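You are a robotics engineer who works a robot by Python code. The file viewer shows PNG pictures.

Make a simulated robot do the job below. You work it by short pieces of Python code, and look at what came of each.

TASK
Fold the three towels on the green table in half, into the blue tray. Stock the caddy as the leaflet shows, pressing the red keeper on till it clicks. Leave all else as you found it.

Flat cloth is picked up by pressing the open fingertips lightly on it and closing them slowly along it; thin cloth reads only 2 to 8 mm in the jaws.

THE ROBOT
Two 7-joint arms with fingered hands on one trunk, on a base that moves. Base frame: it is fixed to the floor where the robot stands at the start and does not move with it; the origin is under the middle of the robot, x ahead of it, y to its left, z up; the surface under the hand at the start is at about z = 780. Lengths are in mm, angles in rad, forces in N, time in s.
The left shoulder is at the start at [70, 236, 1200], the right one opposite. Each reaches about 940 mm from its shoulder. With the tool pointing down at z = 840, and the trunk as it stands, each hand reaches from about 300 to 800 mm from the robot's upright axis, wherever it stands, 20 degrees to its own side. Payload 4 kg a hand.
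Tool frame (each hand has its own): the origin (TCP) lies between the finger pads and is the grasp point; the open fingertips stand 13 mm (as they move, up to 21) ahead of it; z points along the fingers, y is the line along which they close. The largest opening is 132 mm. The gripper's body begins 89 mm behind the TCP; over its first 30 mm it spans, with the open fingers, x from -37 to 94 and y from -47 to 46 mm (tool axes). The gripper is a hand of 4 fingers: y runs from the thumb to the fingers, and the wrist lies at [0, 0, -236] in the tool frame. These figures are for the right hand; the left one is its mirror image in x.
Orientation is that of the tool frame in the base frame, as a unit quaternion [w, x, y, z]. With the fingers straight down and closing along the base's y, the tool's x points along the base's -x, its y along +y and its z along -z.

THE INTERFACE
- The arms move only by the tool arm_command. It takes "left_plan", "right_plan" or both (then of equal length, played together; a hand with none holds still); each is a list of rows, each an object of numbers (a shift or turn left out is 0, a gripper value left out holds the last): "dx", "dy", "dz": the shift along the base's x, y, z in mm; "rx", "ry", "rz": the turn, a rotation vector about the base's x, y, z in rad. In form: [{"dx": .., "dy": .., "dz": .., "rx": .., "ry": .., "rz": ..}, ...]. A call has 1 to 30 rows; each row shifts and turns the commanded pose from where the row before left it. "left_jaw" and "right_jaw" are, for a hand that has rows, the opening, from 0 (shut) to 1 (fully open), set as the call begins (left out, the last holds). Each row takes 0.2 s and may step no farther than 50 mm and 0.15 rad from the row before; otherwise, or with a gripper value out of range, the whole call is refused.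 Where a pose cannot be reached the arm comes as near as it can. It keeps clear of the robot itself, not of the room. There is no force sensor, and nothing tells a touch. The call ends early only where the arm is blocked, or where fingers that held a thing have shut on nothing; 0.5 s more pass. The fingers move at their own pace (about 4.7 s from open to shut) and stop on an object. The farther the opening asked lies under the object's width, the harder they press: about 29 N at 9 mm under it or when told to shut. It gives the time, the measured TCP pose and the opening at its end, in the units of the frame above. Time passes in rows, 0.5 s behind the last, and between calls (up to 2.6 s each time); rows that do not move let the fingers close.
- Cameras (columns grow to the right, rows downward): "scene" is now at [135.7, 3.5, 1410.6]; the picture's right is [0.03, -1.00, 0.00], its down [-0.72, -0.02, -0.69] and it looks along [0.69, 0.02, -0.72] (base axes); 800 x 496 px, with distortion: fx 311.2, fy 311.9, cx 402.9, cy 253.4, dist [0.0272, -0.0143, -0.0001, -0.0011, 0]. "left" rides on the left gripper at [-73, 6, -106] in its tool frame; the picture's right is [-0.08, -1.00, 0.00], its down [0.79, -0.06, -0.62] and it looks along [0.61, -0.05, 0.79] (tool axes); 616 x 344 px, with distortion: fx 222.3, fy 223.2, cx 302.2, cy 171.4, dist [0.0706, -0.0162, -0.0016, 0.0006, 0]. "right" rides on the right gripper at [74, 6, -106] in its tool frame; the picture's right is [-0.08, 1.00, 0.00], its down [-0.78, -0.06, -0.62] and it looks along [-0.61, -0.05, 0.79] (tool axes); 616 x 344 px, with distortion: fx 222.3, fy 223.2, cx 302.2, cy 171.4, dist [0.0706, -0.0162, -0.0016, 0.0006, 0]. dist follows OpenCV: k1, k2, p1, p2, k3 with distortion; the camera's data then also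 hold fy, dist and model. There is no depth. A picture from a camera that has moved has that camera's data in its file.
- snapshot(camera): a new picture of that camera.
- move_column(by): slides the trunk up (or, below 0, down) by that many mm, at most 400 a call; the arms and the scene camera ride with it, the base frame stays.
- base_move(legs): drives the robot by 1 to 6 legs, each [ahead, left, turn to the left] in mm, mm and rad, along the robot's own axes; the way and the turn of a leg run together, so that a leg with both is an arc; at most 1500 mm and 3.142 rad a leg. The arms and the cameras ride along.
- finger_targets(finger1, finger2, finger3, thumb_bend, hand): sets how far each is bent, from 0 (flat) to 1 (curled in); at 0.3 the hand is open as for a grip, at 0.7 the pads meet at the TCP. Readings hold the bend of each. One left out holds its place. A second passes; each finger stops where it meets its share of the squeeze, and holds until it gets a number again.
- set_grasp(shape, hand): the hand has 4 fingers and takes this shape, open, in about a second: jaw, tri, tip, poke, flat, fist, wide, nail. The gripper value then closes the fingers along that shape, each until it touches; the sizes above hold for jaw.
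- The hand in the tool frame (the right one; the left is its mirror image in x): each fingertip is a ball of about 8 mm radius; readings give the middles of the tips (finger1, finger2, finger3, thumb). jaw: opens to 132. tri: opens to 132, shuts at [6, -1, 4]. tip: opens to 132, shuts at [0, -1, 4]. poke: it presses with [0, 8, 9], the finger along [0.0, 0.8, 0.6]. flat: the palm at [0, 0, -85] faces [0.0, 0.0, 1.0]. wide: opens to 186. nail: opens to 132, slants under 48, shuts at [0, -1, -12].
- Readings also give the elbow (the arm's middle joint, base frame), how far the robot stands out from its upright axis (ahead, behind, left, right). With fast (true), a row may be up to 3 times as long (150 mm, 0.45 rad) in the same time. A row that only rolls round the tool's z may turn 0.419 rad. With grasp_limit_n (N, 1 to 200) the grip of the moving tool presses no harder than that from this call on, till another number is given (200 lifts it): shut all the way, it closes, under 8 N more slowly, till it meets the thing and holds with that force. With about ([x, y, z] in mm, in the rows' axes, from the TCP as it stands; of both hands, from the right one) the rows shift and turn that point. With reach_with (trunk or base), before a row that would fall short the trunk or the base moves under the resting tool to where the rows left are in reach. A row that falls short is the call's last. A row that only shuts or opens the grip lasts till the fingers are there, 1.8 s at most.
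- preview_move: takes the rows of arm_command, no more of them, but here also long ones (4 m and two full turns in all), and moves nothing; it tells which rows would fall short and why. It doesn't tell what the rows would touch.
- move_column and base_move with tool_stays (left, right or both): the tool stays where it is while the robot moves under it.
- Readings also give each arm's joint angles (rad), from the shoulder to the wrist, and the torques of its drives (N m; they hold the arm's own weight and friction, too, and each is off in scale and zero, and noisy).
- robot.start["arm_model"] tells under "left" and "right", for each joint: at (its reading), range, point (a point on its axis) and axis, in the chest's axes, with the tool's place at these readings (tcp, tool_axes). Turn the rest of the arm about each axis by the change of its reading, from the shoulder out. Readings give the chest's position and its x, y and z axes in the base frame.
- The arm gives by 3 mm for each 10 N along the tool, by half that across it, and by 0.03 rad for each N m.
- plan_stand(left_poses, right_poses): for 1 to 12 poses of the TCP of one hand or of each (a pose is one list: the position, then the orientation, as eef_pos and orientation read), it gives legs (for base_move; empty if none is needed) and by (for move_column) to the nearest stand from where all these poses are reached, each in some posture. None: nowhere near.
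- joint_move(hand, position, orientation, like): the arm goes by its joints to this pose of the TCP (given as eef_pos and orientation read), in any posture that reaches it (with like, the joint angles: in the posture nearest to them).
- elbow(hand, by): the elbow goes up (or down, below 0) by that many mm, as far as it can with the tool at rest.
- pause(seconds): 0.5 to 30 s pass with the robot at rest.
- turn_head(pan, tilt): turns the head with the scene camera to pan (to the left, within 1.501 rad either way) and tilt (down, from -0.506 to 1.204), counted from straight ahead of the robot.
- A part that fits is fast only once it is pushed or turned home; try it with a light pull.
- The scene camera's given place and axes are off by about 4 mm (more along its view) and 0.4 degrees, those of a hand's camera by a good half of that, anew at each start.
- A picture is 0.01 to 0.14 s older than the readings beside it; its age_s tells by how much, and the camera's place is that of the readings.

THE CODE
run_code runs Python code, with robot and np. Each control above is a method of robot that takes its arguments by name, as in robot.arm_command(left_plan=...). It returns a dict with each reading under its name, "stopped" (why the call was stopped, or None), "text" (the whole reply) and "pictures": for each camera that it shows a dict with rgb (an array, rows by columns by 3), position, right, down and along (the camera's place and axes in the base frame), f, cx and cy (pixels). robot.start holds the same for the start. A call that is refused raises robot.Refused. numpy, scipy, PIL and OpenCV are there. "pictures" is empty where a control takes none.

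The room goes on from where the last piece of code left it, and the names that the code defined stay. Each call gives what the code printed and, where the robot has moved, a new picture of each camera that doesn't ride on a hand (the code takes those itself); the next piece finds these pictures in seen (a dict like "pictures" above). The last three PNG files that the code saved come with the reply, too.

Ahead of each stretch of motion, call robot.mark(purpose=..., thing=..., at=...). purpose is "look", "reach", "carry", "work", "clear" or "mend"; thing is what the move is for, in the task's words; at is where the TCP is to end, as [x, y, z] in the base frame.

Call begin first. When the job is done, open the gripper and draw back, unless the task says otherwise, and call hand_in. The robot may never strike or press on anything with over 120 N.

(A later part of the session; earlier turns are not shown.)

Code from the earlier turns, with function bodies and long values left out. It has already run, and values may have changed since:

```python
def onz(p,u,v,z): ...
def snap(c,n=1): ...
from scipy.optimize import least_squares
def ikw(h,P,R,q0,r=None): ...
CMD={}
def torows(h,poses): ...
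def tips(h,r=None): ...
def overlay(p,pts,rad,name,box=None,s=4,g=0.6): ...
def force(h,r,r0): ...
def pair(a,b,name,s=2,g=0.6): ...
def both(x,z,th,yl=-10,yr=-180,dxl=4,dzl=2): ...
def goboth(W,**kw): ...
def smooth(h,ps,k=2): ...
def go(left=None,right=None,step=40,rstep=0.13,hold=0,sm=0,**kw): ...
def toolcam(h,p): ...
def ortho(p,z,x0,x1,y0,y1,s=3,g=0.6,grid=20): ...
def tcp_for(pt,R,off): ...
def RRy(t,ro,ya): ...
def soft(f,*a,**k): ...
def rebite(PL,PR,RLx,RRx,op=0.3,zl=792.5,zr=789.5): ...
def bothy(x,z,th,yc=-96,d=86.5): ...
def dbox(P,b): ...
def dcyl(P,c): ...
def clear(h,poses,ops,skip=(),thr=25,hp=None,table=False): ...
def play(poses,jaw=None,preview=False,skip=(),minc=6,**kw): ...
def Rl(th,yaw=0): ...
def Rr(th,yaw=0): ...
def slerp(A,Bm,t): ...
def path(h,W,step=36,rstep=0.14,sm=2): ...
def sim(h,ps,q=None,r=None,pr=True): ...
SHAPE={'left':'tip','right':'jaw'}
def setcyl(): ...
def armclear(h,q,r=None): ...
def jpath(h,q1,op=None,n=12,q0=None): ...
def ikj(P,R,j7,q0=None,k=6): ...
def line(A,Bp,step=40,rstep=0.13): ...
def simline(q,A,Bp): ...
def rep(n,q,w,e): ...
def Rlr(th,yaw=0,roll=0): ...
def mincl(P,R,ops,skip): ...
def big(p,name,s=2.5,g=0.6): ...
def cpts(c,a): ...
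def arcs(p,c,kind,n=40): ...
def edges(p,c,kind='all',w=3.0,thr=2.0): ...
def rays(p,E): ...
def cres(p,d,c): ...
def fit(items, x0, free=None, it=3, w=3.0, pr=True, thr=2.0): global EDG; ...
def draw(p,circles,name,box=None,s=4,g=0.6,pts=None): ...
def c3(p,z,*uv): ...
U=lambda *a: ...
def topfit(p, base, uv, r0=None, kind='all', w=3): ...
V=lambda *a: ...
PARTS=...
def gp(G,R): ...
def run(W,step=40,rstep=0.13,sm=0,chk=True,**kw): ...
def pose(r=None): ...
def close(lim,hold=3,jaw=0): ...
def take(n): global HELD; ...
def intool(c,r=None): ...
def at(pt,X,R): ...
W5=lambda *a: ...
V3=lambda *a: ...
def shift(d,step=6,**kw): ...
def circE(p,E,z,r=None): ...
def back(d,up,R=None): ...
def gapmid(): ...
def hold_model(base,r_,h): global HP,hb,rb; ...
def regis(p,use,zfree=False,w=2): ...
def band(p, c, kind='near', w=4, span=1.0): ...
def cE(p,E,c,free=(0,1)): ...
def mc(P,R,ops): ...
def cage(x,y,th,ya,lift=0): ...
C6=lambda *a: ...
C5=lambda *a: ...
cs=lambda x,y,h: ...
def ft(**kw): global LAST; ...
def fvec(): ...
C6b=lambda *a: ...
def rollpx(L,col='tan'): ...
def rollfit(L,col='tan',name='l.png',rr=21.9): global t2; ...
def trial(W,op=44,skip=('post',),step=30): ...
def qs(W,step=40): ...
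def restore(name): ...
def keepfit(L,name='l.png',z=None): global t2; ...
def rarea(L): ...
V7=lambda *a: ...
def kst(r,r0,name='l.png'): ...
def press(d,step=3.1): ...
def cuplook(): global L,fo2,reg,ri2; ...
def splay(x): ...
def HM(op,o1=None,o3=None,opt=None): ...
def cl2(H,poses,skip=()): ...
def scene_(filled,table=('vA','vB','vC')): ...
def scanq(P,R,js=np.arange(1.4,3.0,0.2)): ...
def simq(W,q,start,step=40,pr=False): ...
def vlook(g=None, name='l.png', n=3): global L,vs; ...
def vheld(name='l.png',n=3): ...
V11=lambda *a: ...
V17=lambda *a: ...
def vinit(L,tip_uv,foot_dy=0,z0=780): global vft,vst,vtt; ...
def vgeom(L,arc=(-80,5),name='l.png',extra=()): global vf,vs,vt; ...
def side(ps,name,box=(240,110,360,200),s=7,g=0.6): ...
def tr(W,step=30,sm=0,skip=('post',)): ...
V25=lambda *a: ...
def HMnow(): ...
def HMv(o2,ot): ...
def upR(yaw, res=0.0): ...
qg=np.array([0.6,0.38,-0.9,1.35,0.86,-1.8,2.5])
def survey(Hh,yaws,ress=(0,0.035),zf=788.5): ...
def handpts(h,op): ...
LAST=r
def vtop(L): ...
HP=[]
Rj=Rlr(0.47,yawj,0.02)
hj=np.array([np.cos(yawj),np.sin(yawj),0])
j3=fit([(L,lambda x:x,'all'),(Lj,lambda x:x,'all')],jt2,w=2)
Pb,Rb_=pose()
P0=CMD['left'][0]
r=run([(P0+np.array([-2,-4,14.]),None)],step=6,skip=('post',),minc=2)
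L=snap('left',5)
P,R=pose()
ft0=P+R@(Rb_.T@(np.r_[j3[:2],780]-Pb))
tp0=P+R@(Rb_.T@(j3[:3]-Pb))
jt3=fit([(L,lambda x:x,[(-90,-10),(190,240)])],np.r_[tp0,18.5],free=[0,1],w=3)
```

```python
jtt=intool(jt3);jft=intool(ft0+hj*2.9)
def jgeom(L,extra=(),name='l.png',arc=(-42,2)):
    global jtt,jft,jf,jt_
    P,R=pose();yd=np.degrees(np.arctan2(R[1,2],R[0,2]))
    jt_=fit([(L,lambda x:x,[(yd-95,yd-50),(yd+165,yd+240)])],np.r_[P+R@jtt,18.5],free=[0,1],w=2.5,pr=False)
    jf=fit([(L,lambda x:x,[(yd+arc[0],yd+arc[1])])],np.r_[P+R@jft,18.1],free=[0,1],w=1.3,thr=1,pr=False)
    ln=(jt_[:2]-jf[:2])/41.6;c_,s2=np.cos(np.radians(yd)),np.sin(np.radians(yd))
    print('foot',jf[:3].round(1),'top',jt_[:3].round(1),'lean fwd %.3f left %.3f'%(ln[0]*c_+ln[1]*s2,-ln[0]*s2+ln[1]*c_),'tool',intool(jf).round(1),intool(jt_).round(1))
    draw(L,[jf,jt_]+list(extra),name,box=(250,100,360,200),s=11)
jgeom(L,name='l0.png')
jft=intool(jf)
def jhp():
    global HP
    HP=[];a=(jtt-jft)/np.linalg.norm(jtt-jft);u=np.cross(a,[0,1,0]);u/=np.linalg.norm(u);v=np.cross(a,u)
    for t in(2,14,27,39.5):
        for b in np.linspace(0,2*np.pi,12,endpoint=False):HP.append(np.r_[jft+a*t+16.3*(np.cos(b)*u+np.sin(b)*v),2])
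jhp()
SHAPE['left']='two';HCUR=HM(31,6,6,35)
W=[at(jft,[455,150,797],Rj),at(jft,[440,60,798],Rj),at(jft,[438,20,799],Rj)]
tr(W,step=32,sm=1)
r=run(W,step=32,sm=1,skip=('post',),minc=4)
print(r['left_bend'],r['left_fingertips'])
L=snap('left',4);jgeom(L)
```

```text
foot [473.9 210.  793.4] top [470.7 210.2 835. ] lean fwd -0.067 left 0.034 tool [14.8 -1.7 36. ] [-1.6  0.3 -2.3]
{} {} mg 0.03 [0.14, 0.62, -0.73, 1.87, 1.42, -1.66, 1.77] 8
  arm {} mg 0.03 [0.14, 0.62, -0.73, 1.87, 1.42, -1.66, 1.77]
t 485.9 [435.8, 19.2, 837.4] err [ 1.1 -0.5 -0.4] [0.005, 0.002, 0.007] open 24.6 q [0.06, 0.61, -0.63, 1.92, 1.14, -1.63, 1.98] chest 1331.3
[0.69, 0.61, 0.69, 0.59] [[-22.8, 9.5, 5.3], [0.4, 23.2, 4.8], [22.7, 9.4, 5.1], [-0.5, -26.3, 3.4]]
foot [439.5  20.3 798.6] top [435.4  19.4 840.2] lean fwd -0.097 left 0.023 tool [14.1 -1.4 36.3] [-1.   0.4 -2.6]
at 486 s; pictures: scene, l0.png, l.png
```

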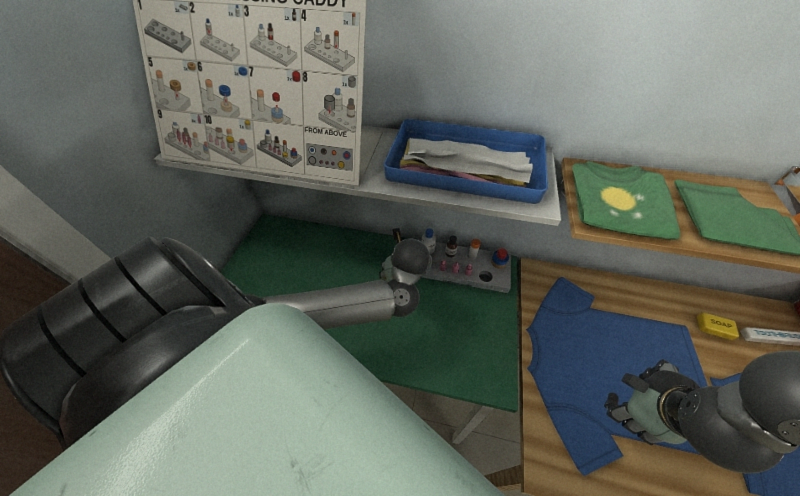

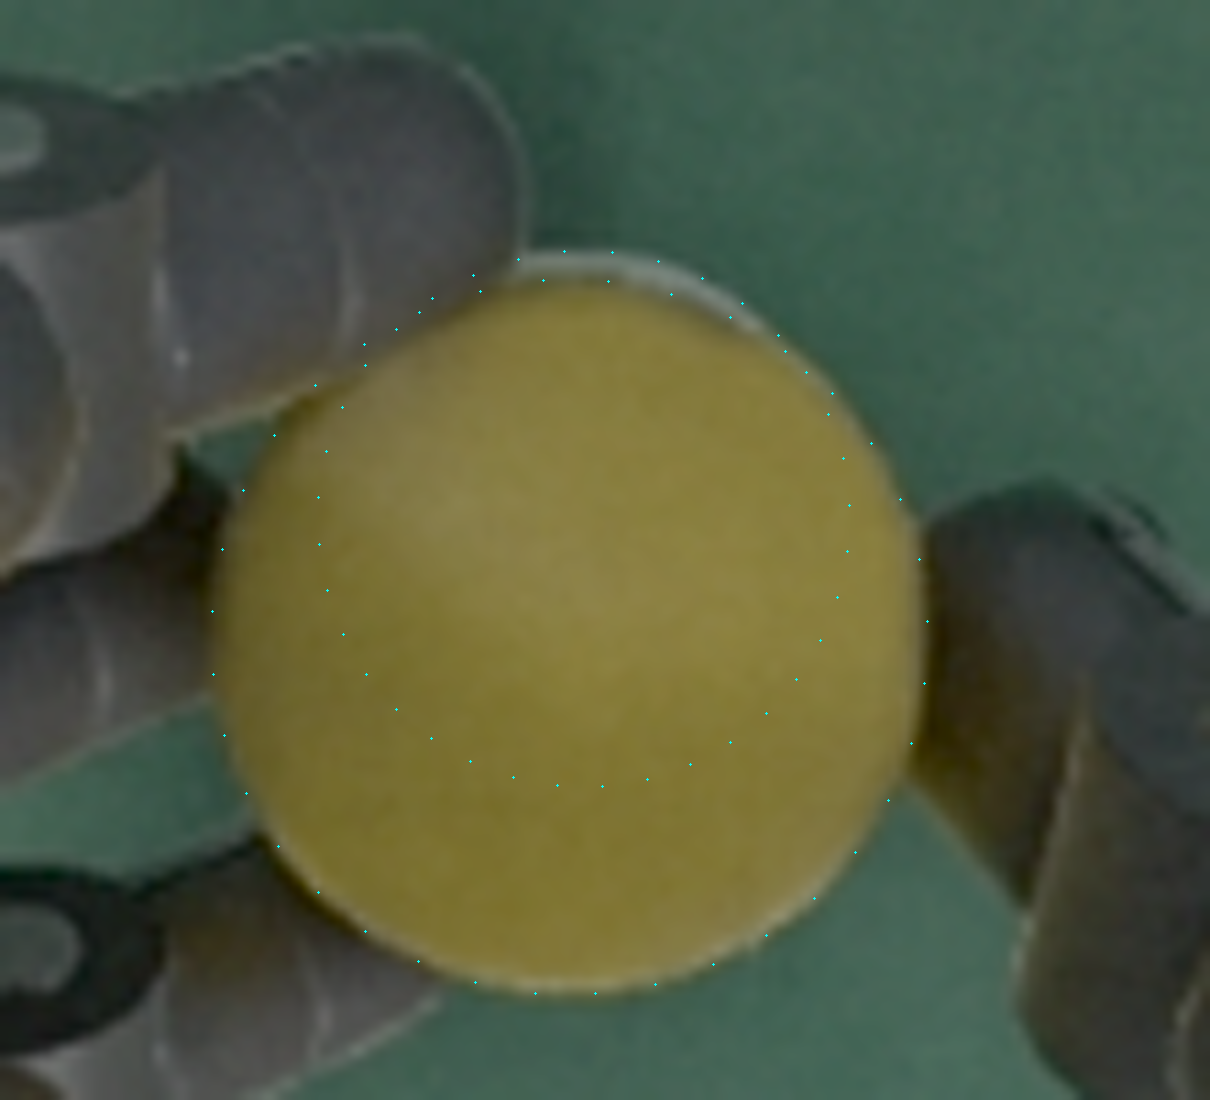

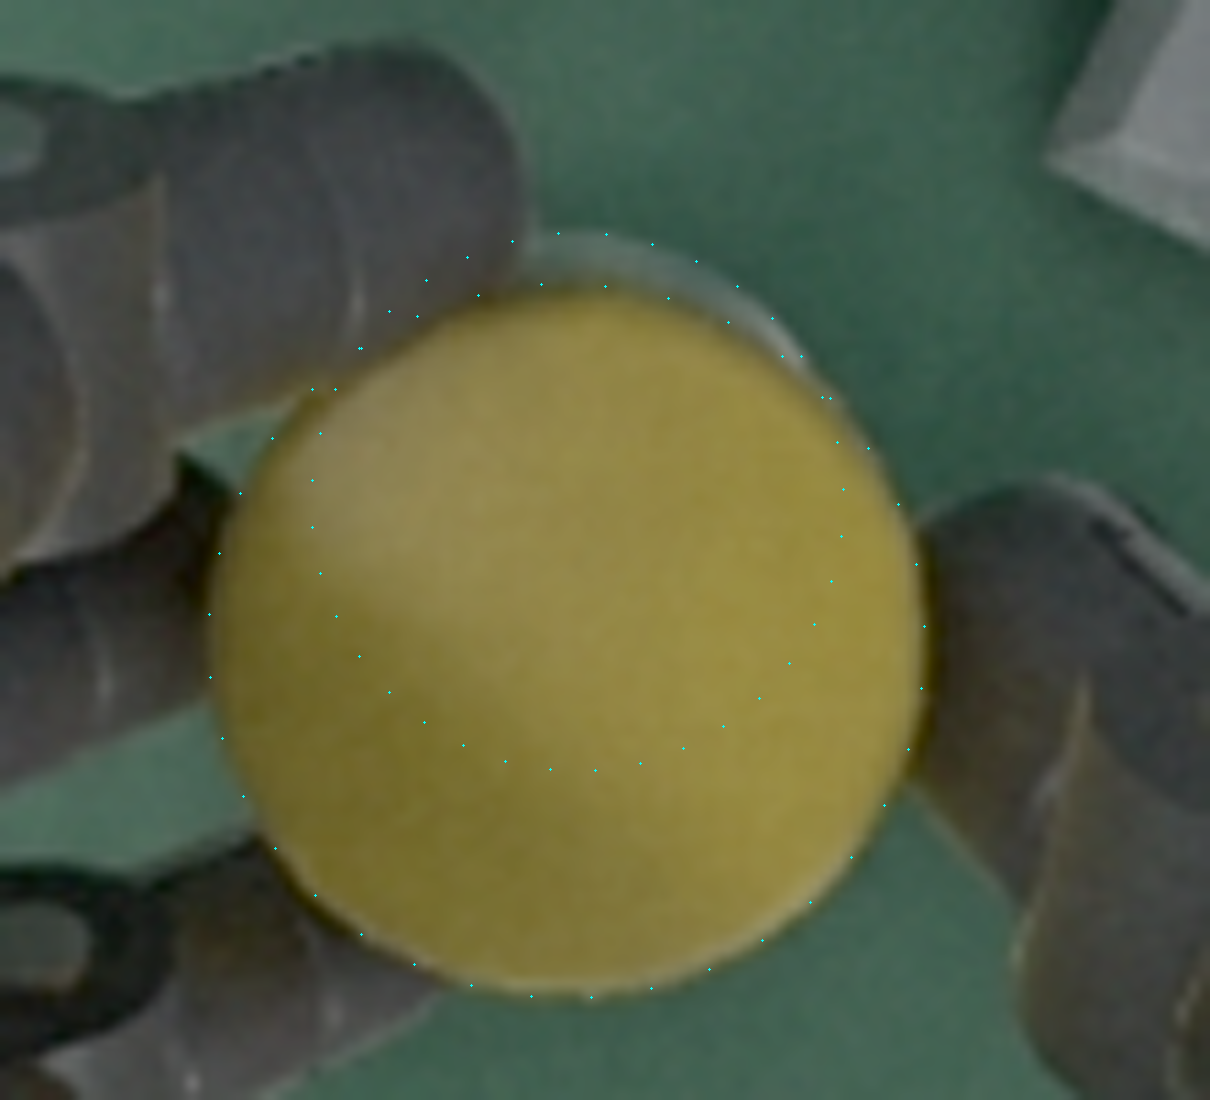

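```python
jft=intool(jf);jtt=intool(jt_);jhp()
HJ=np.array([501.6,-209.6])
Hop=HM(40,16,16,44)
for th in(0.36,0.39,0.42):
  for yaw in(0.28,0.36,0.44):
    for roll in(0.04,):
        R_=Rlr(th,yaw,roll);ps=[at(jft,np.r_[HJ,z],R_) for z in(793,800,808)]
        q,e=ikw('left',*ps[0],qg);q2,e2=ikw('left',*ps[2],q)
        c=clear('left',ps,[0],('post',),thr=14,hp=HCUR);c2=clear('left',ps[:1],[0],('post',),thr=14,hp=Hop)
        a=armclear('left',q2);ax=R_@(jtt-jft)/41.6
        print(th,yaw,'lean %.3f'%(ax[0]*np.cos(yaw)+ax[1]*np.sin(yaw)),{k:v[0] for k,v in c.items()},'open',{k:v[0] for k,v in c2.items()},{k:v for k,v in a.items() if v<25},q2.round(2).tolist(),round(e2,1))
```

```text
0.36 0.28 lean 0.012 {'caddy': 2.2, 'br4': -0.9, 'v3': 6.8, 'v3n': 6.2, 'shelf': 10.3} open {'caddy': 2.3, 'br4': 11.7, 'v3': 4.3, 'v3n': 3.2} {'shelf': 6, 'shelf2': 23, 'br3': 19, 'br4': -5} [0.52, 0.13, -0.64, 1.31, 0.69, -1.63, 2.18] 0.0
0.36 0.36 lean 0.012 {'caddy': 2.2, 'br4': -2.6, 'v3': 8.8, 'v3n': 5.3, 'shelf': 10.3} open {'caddy': 2.4, 'br4': 10.4, 'v3': 6.4, 'v3n': 2.5} {'shelf': 6, 'shelf2': 17, 'br3': 16, 'br4': -7} [0.55, 0.12, -0.67, 1.27, 0.72, -1.65, 2.24] 0.0
0.36 0.44 lean 0.012 {'caddy': 2.2, 'br4': -4.3, 'v3': 10.5, 'v3n': 5.0, 'shelf': 10.3} open {'caddy': 2.5, 'br4': 9.1, 'blue': 12.9, 'v3': 7.6, 'v3n': 2.5} {'shelf': 6, 'shelf2': 12, 'br3': 13, 'br4': -9} [0.57, 0.12, -0.69, 1.24, 0.75, -1.67, 2.3] 0.0
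0.39 0.28 lean -0.018 {'caddy': 1.5, 'v3': 7.7, 'v3n': 6.4, 'br4': 5.9, 'shelf': 12.9} open {'caddy': 1.7, 'v3': 5.1, 'v3n': 3.5} {'shelf': 9, 'shelf2': 22, 'br4': 2} [0.52, 0.14, -0.68, 1.32, 0.7, -1.62, 2.2] 0.0
0.39 0.36 lean -0.018 {'caddy': 1.5, 'v3': 9.7, 'v3n': 5.9, 'br4': 4.0, 'shelf': 12.9} open {'caddy': 1.9, 'v3': 7.3, 'v3n': 3.2} {'shelf': 9, 'shelf2': 16, 'br3': 24, 'br4': 0} [0.55, 0.14, -0.71, 1.28, 0.73, -1.65, 2.26] 0.0
0.39 0.44 lean -0.018 {'caddy': 1.5, 'v3': 11.2, 'v3n': 5.9, 'br4': 1.8, 'shelf': 12.9} open {'caddy': 2.0, 'blue': 13.7, 'v3': 8.1, 'v3n': 3.5} {'shelf': 9, 'shelf2': 11, 'br3': 20, 'br4': -2} [0.58, 0.13, -0.73, 1.24, 0.76, -1.67, 2.32] 0.0
0.42 0.28 lean -0.048 {'caddy': 0.9, 'v3': 8.6, 'v3n': 6.9, 'br4': 13.2} open {'caddy': 1.2, 'v3': 5.9, 'v3n': 4.0} {'shelf': 11, 'shelf2': 22, 'br4': 9} [0.52, 0.16, -0.72, 1.33, 0.71, -1.62, 2.23] 0.0
0.42 0.36 lean -0.048 {'caddy': 0.9, 'v3': 10.5, 'v3n': 6.7, 'br4': 10.9} open {'caddy': 1.4, 'v3': 8.2, 'v3n': 4.0} {'shelf': 11, 'shelf2': 15, 'br4': 7} [0.55, 0.15, -0.75, 1.29, 0.74, -1.64, 2.29] 0.0
0.42 0.44 lean -0.048 {'caddy': 1.0, 'v3': 11.9, 'v3n': 6.9, 'shelf2': 13.9, 'br4': 8.4} open {'caddy': 1.6, 'v3': 8.7, 'v3n': 4.7} {'shelf': 11, 'shelf2': 10, 'br4': 4} [0.58, 0.14, -0.78, 1.25, 0.77, -1.67, 2.35] 0.0
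at 486 s; pictures: none, as the robot has not moved
```

```python
Rp=Rlr(0.42,0.28,0.04);hp_=np.array([np.cos(0.28),np.sin(0.28),0])
W=[at(jft,[438,-80,802],Rlr(0.45,0.33,0.03)),at(jft,[442,-190,808],Rp),at(jft,[452,-216,809.5],Rp),at(jft,np.r_[HJ,809.5]-hp_*33,Rp)]
tr(W,step=36,sm=1)
r=run(W,step=36,sm=1,skip=('post',),minc=3)
print(r['left_bend'],r['left_fingertips'])
LH=L=snap('left',5)
hjr=fit([(L,lambda x:x,[(-90,60)])],np.r_[HJ,804,18.85],free=[0,1],w=2.5)
jgeom(L,extra=[hjr])
draw(L,[hjr,jf],'l0.png',box=(220,60,400,200),s=8)
```

```text
{'shelf': 17, 'shelf2': 20} {'caddy': (4.9, 53)} mg 0.25 [0.54, 0.18, -0.86, 1.38, 0.91, -1.68, 2.16] 9
  arm {'shelf': 17, 'shelf2': 20} mg 0.25 [0.54, 0.18, -0.86, 1.38, 0.91, -1.68, 2.16]
  clearance left {'caddy': (4.9, 26, [6.0, -15.0, 37.0])}
t 488.3 [467.7, -219.7, 847.9] err [-0.4 -0.3 -0.6] [0.001, 0.003, -0.0] open 24.2 q [0.54, 0.19, -0.88, 1.4, 0.9, -1.7, 2.17] chest 1331.2
[0.69, 0.61, 0.69, 0.59] [[-22.8, 9.5, 5.3], [0.4, 23.2, 4.8], [22.7, 9.4, 5.1], [-0.5, -26.3, 3.4]]
[500.0, -209.6, 804.0, 18.8] n 14 med 0.22
foot [ 469.8 -219.1  808.9] top [ 467.6 -219.8  850.7] lean fwd -0.055 left 0.002 tool [13.8 -1.6 36.5] [-1.1  0.  -2.6]
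at 488 s; pictures: scene, l.png, l0.png
```

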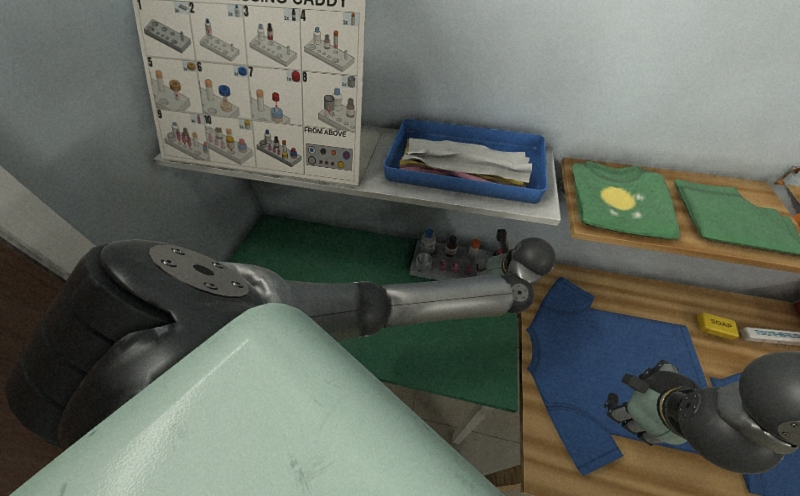

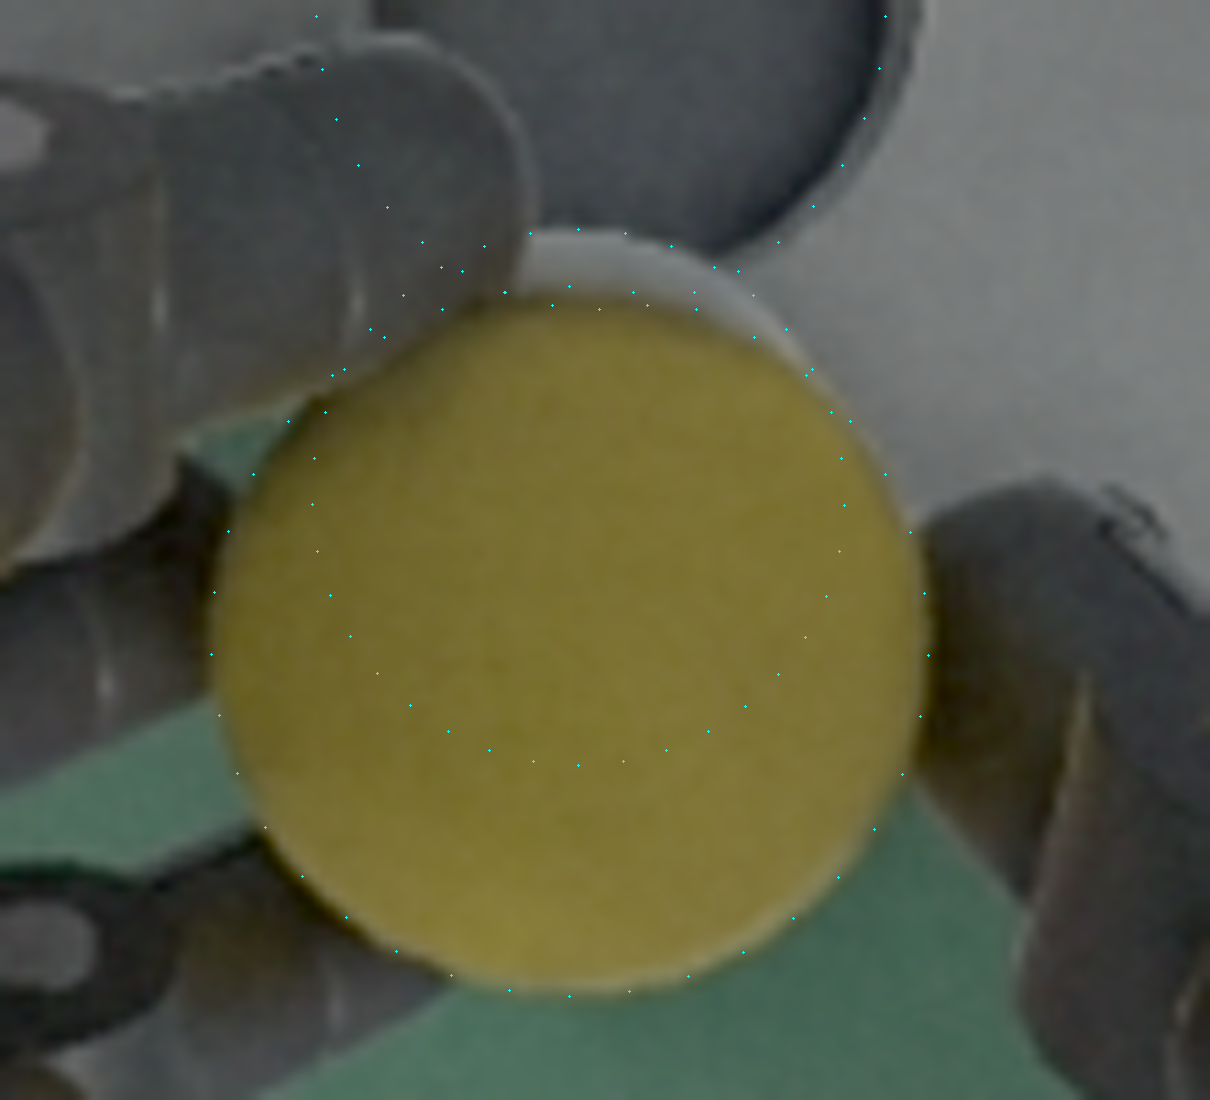

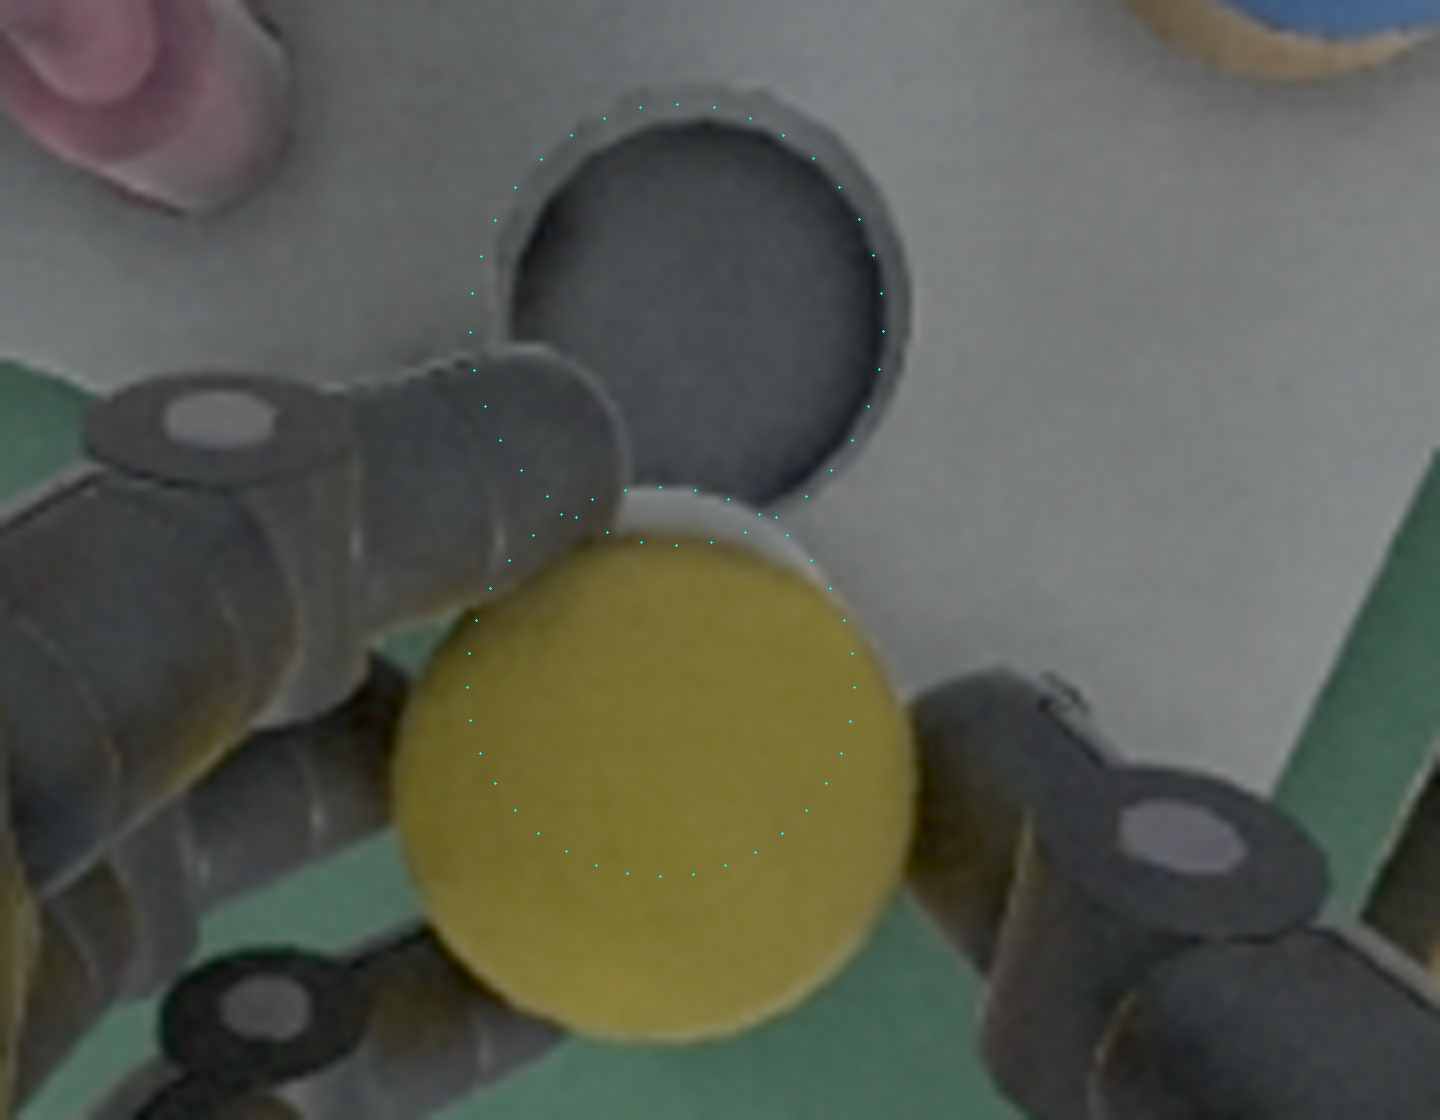

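```python
C8=lambda *a:[((u+.5)/8-.5+220,(v+.5)/8-.5+60) for u,v in a]
pts=np.array([onz(L,u,v,804)[:2] for u,v in C8((703,85),(912,300),(495,295),(820,487),(850,150),(560,140))])
s=least_squares(lambda x:np.linalg.norm(pts-x[:2],axis=1)-x[2],[502,-211,19]);print(s.x,s.fun)
hjr=fit([(L,lambda x:x,[(-115,100)])],np.r_[s.x[:2],804,s.x[2]],free=[0,1,3],w=1.0,it=1,thr=0.8)
draw(L,[hjr,jf],'l0.png',box=(220,60,400,200),s=8)
v3s=fit([(L,lambda x:x,[(0,200)])],np.r_[503.3,-160.4,826.5,9.1],free=[0,1],w=2.5)
```

```text
[ 502.2 -211.3   18.9] [-0.2  0.2 -0.1 -0.1 -0.1  0.2]
[501.9, -211.1, 804.0, 19.1] n 22 med 0.11
[503.2, -161.8, 826.5, 9.1] n 22 med 0.24
at 488 s; pictures: l0.png
```

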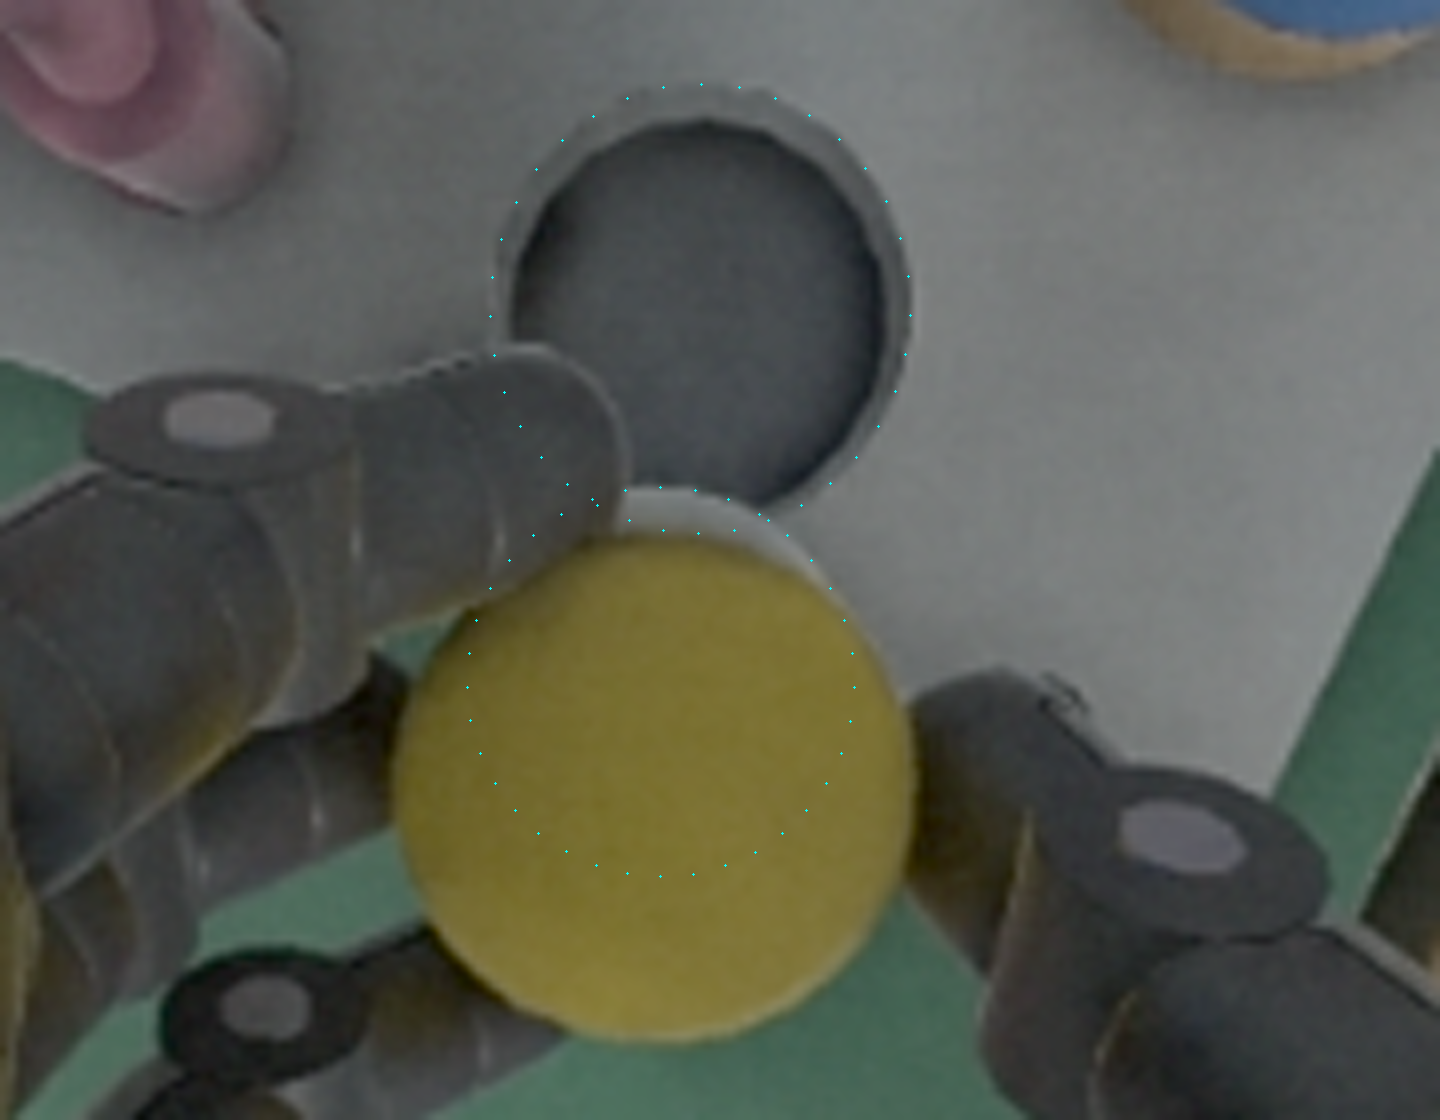

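```python
jft=intool(jf);jtt=intool(jt_);jhp();HJ=np.array([502.0,-211.2])
PARTS['v3']=(503.2,-161.5,9.1,56,787);setcyl()
W=[at(jft,np.r_[HJ+[0.3,0.3],808.3],Rp)]
tr(W,step=12,skip=('post','caddy'))
r=run(W,step=12,skip=('post','caddy'),minc=3)
print(r['left_bend'],r['left_fingertips'])
L=snap('left',5)
v3h=fit([(L,lambda x:x,[(-40,90)])],v3s,free=[0,1],w=2)
jgeom(L,extra=[hjr])
draw(L,[v3h],'l0.png',box=(180,60,400,220),s=6)
```

```text
{'shelf': 11, 'shelf2': 18, 'br4': 9} {'shelf': (15.3, 5), 'br4': (12.8, 6), 'v3': (13.7, 6), 'v3n': (13.7, 6)} mg 0.35 [0.54, 0.14, -0.74, 1.31, 0.85, -1.61, 2.11] 3
  arm {'shelf': 11, 'shelf2': 18, 'br4': 9} mg 0.35 [0.54, 0.14, -0.74, 1.31, 0.85, -1.61, 2.11]
  clearance left {'br4': (12.8, 8, [0.0, 0.0, -236.0]), 'v3': (13.7, 8, [3.0, 23.0, 9.0]), 'v3n': (13.7, 8, [3.0, 34.0, -4.0])}
t 489.5 [500.1, -212.8, 847.6] err [ 0.  -1.3  0.3] [-0.001, 0.001, -0.003] open 24.2 q [0.54, 0.15, -0.76, 1.32, 0.86, -1.62, 2.11] chest 1331.2
[0.68, 0.61, 0.69, 0.59] [[-23.9, 9.9, 5.5], [0.4, 23.2, 4.8], [22.7, 9.4, 5.1], [-0.5, -26.3, 3.4]]
[503.3, -161.4, 826.5, 9.1] n 14 med 0.26
foot [ 502.1 -211.7  808.6] top [ 500.  -212.5  850.4] lean fwd -0.053 left 0.001 tool [13.8 -1.  36.5] [-1.2  0.5 -2.6]
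at 490 s; pictures: scene, l.png, l0.png
```

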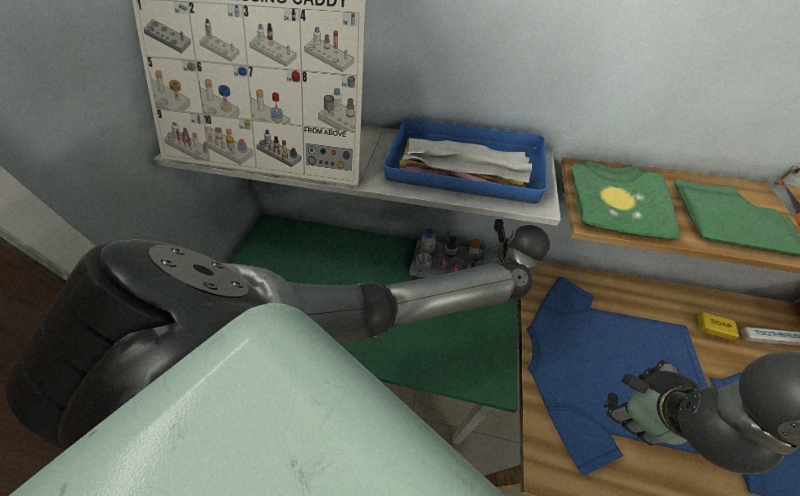

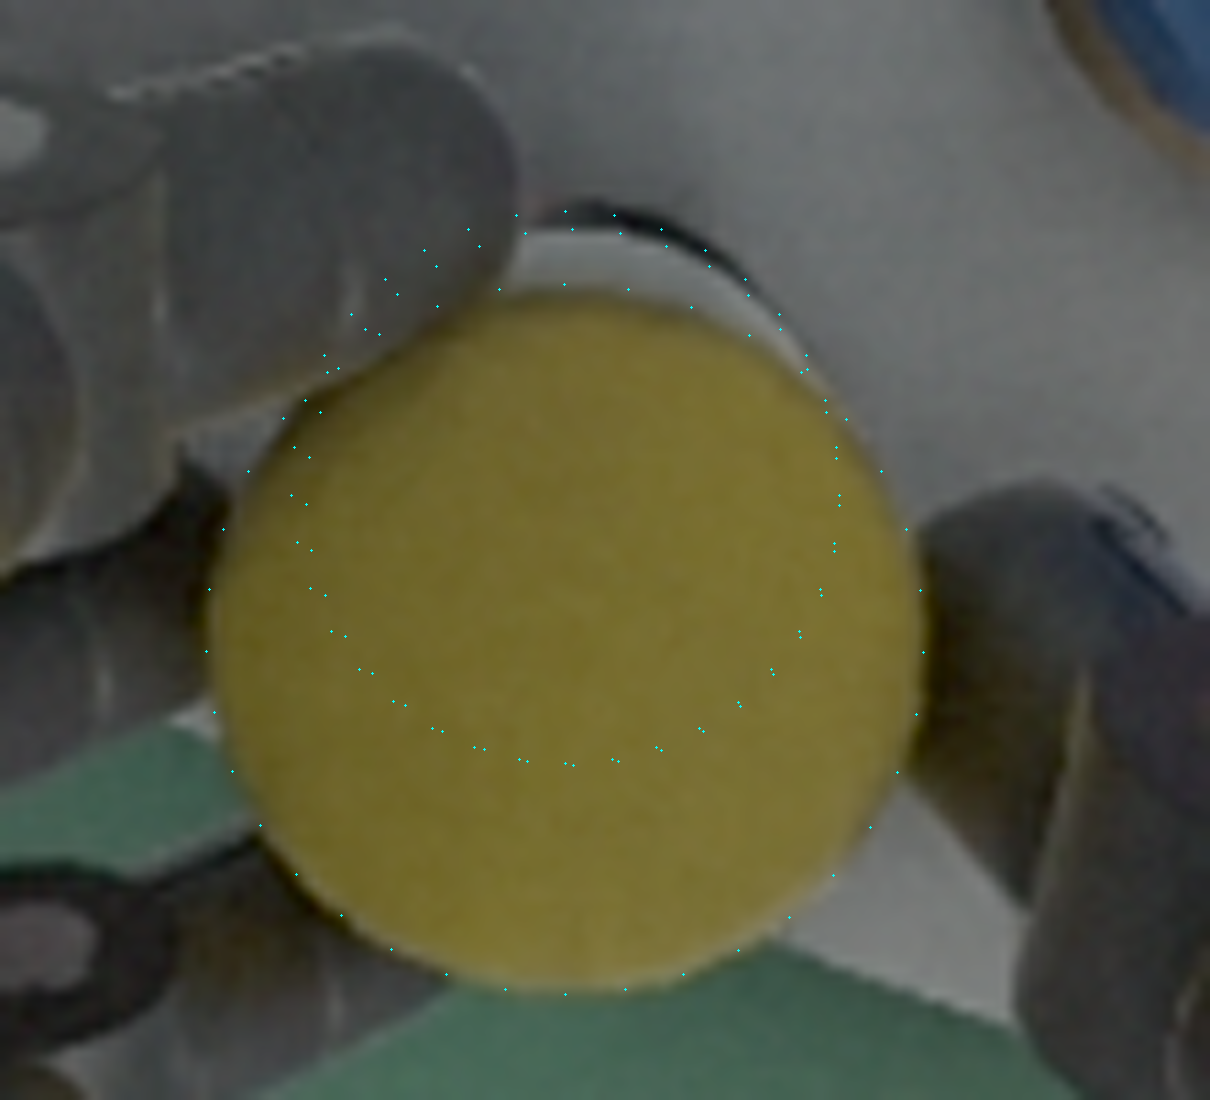

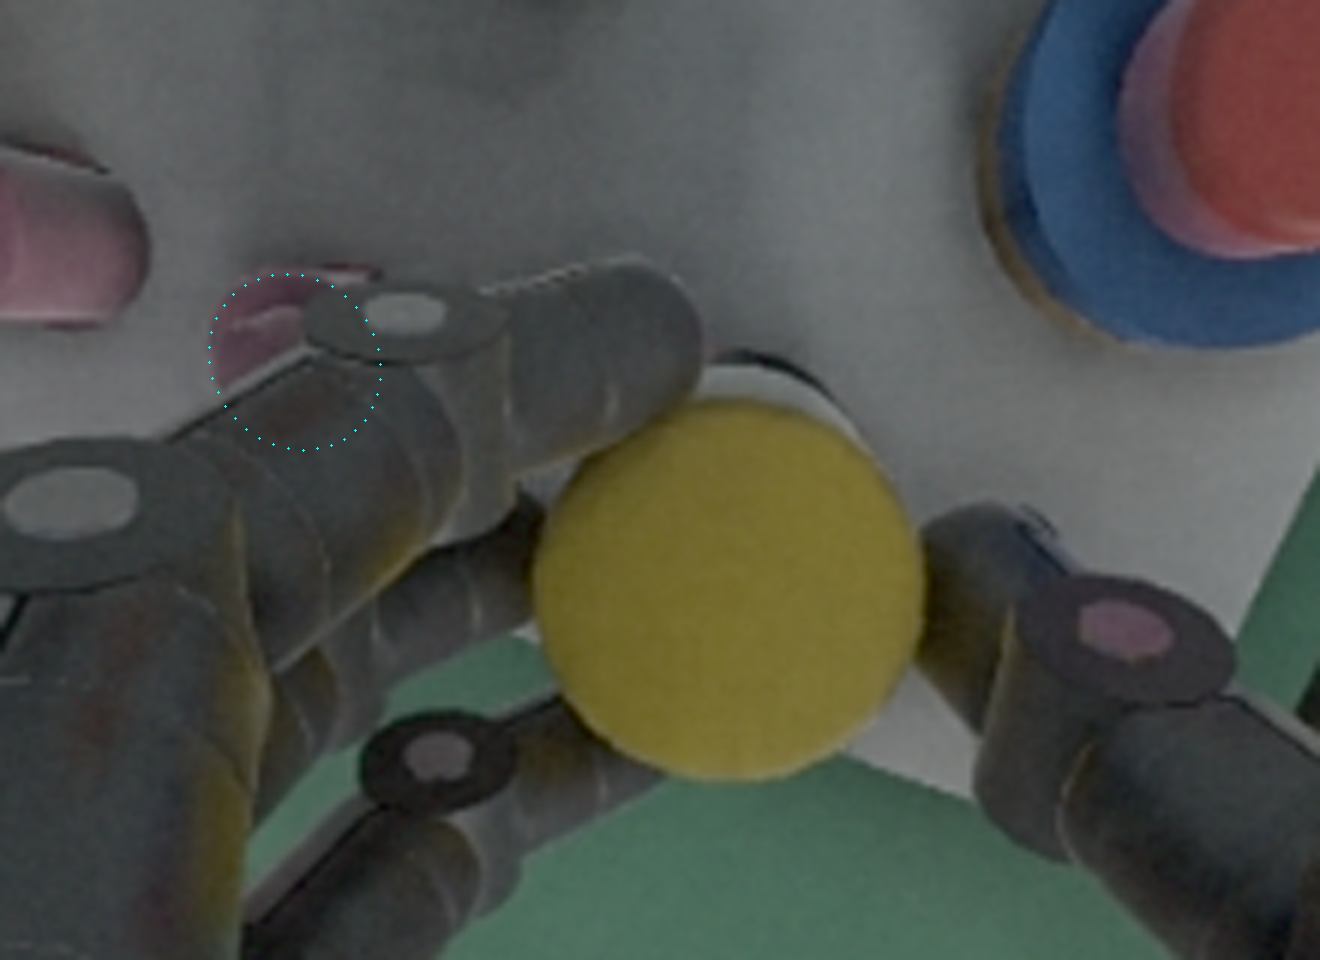

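```python
r0=LAST
robot.mark(purpose='carry',thing='yellow-lid jar into the caddy',at=[501,-211,833])
Rp2=Rlr(0.41,0.28,0.04)
W=[at(jft,[502.8,-210.4,806.3],Rp),at(jft,[502.8,-210.4,799],Rp2)]
r=run(W,step=2.5,skip=('post','caddy'),minc=3)
print(force('left',r,r0),r['left_bend'],r['left_fingertips'])
L=snap('left',5)
jgeom(L,extra=[np.r_[502.5,-211,804,19]])
```

```text
arm {'shelf': 13, 'shelf2': 22, 'br4': 10} mg 0.40 [0.52, 0.12, -0.71, 1.28, 0.84, -1.58, 2.1]
  clearance left {'br4': (13.1, 0, [0.0, 0.0, -236.0]), 'v3': (9.0, 11, [3.0, 29.0, 2.0]), 'v3n': (10.3, 11, [-20.0, 30.0, -11.0])}
t 490.6 [501.0, -212.2, 838.2] err [ 0.1 -1.3  0.2] [0.003, 0.002, -0.003] open 24.2 q [0.52, 0.13, -0.72, 1.29, 0.84, -1.6, 2.1] chest 1331.2
[-0.5  1.2  1.3] [0.68, 0.61, 0.69, 0.59] [[-23.9, 9.9, 5.5], [0.4, 23.2, 4.8], [22.7, 9.4, 5.1], [-0.5, -26.3, 3.4]]
foot [ 502.7 -210.8  799.2] top [ 500.8 -211.7  841. ] lean fwd -0.050 left -0.001 tool [13.7 -0.8 36.6] [-1.   0.7 -2.6]
at 491 s; pictures: scene, l.png
```

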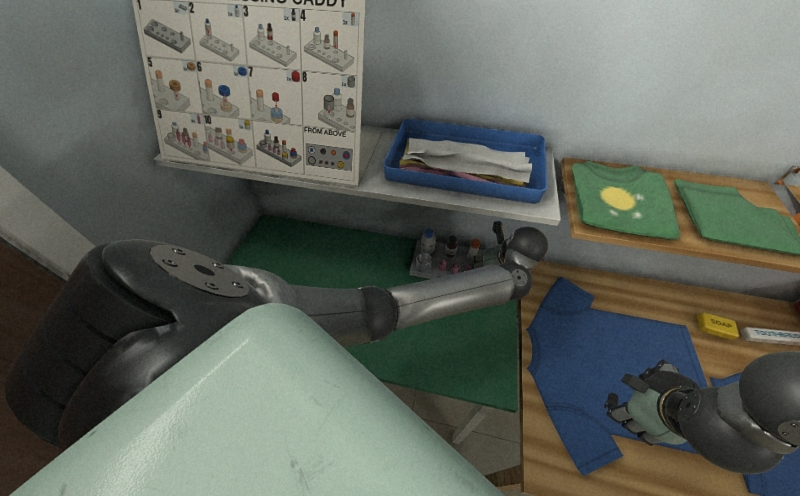

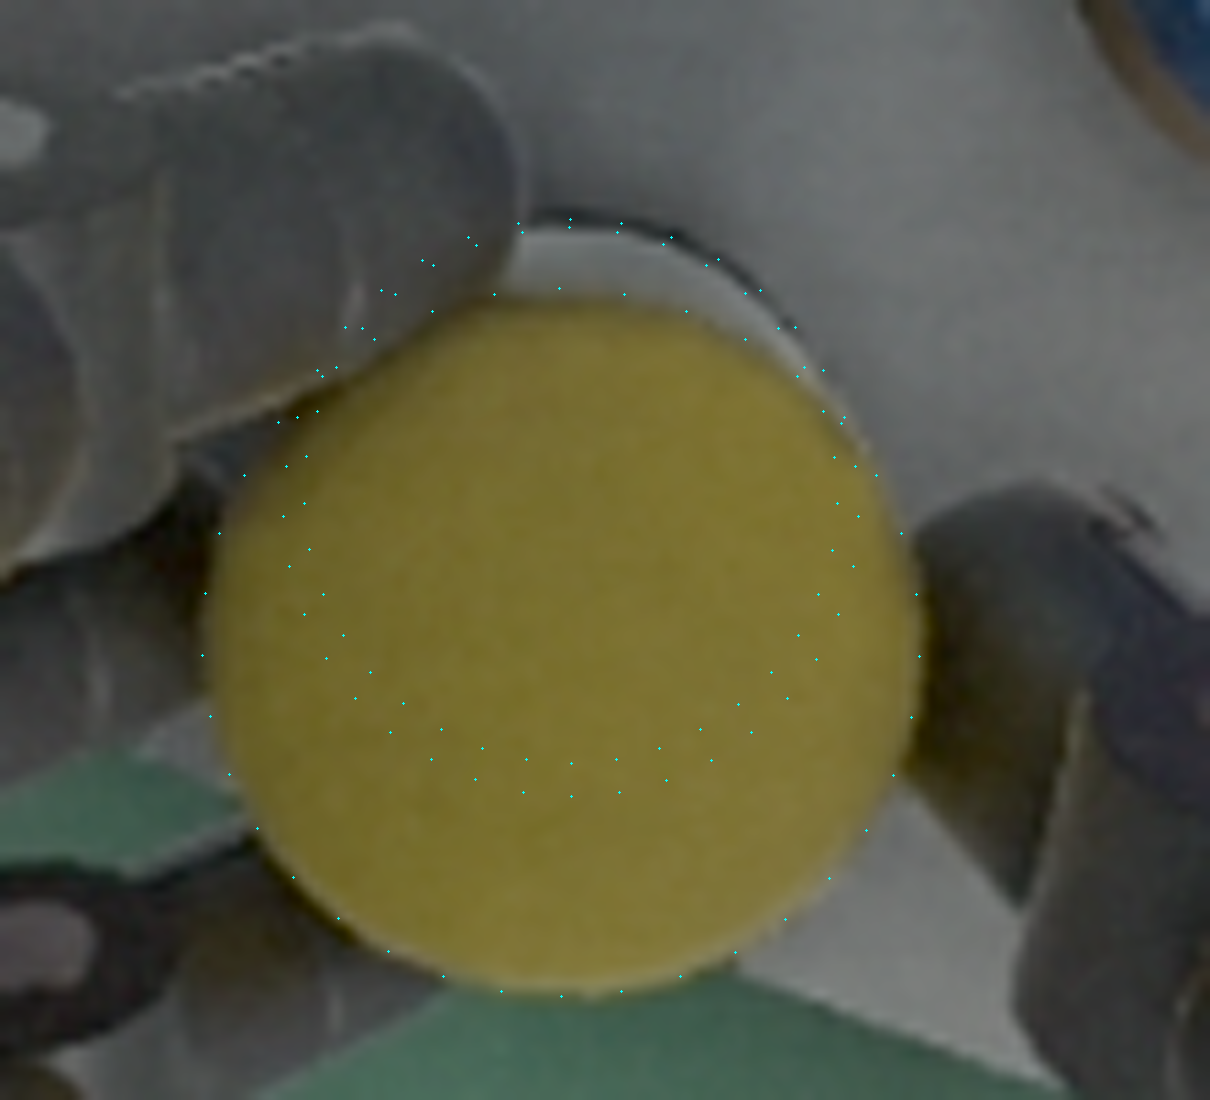

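```python
Rp3=Rlr(0.39,0.28,0.04)
W=[at(jft,[503.2,-210.3,793.3],Rp3)]
tr(W,step=3,skip=('post',))
print(clear('left',W,[0],('post',),thr=14,hp=HM(43,20,20,48)))
r=run(W,step=2.5,skip=('post','caddy'),minc=3)
print(force('left',r,r0),r['left_bend'],r['left_fingertips'])
L0=snap('left',4)
jgeom(L0,extra=[np.r_[502.5,-211,804,19]])
```

```text
{'shelf': 21, 'br4': 13} {'caddy': (-2.0, 0), 'br4': (16.8, 0), 'blue': (18.8, 1), 'v3': (6.9, 1), 'v3n': (6.4, 1), 'tan': (19.9, 1)} mg 0.43 [0.52, 0.1, -0.66, 1.26, 0.82, -1.57, 2.08] 2
{'caddy': (2.0, 0, [26.0, 18.0, 9.0]), 'v3': (3.2, 0, [3.0, 34.0, 2.0]), 'v3n': (2.5, 0, [-20.0, 35.0, -11.0])}
  arm {'shelf': 21, 'br4': 13} mg 0.43 [0.52, 0.1, -0.66, 1.26, 0.82, -1.57, 2.08]
  clearance left {'v3': (6.9, 8, [3.0, 34.0, -4.0]), 'v3n': (6.4, 8, [-20.0, 30.0, -11.0])}
t 491.6 [501.6, -212.1, 832.0] err [-0.5 -1.5 -0.3] [0.006, -0.003, -0.003] open 24.2 q [0.52, 0.11, -0.69, 1.27, 0.83, -1.58, 2.09] chest 1331.2
[-0.6  1.7  1.1] [0.68, 0.61, 0.69, 0.59] [[-23.9, 9.9, 5.5], [0.4, 23.2, 4.8], [22.7, 9.4, 5.1], [-0.5, -26.3, 3.4]]
foot [ 502.9 -211.1  793. ] top [ 501.6 -211.7  834.8] lean fwd -0.033 left -0.001 tool [13.6 -1.2 36.6] [-1.2  0.5 -2.6]
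at 492 s; pictures: scene, l.png
```

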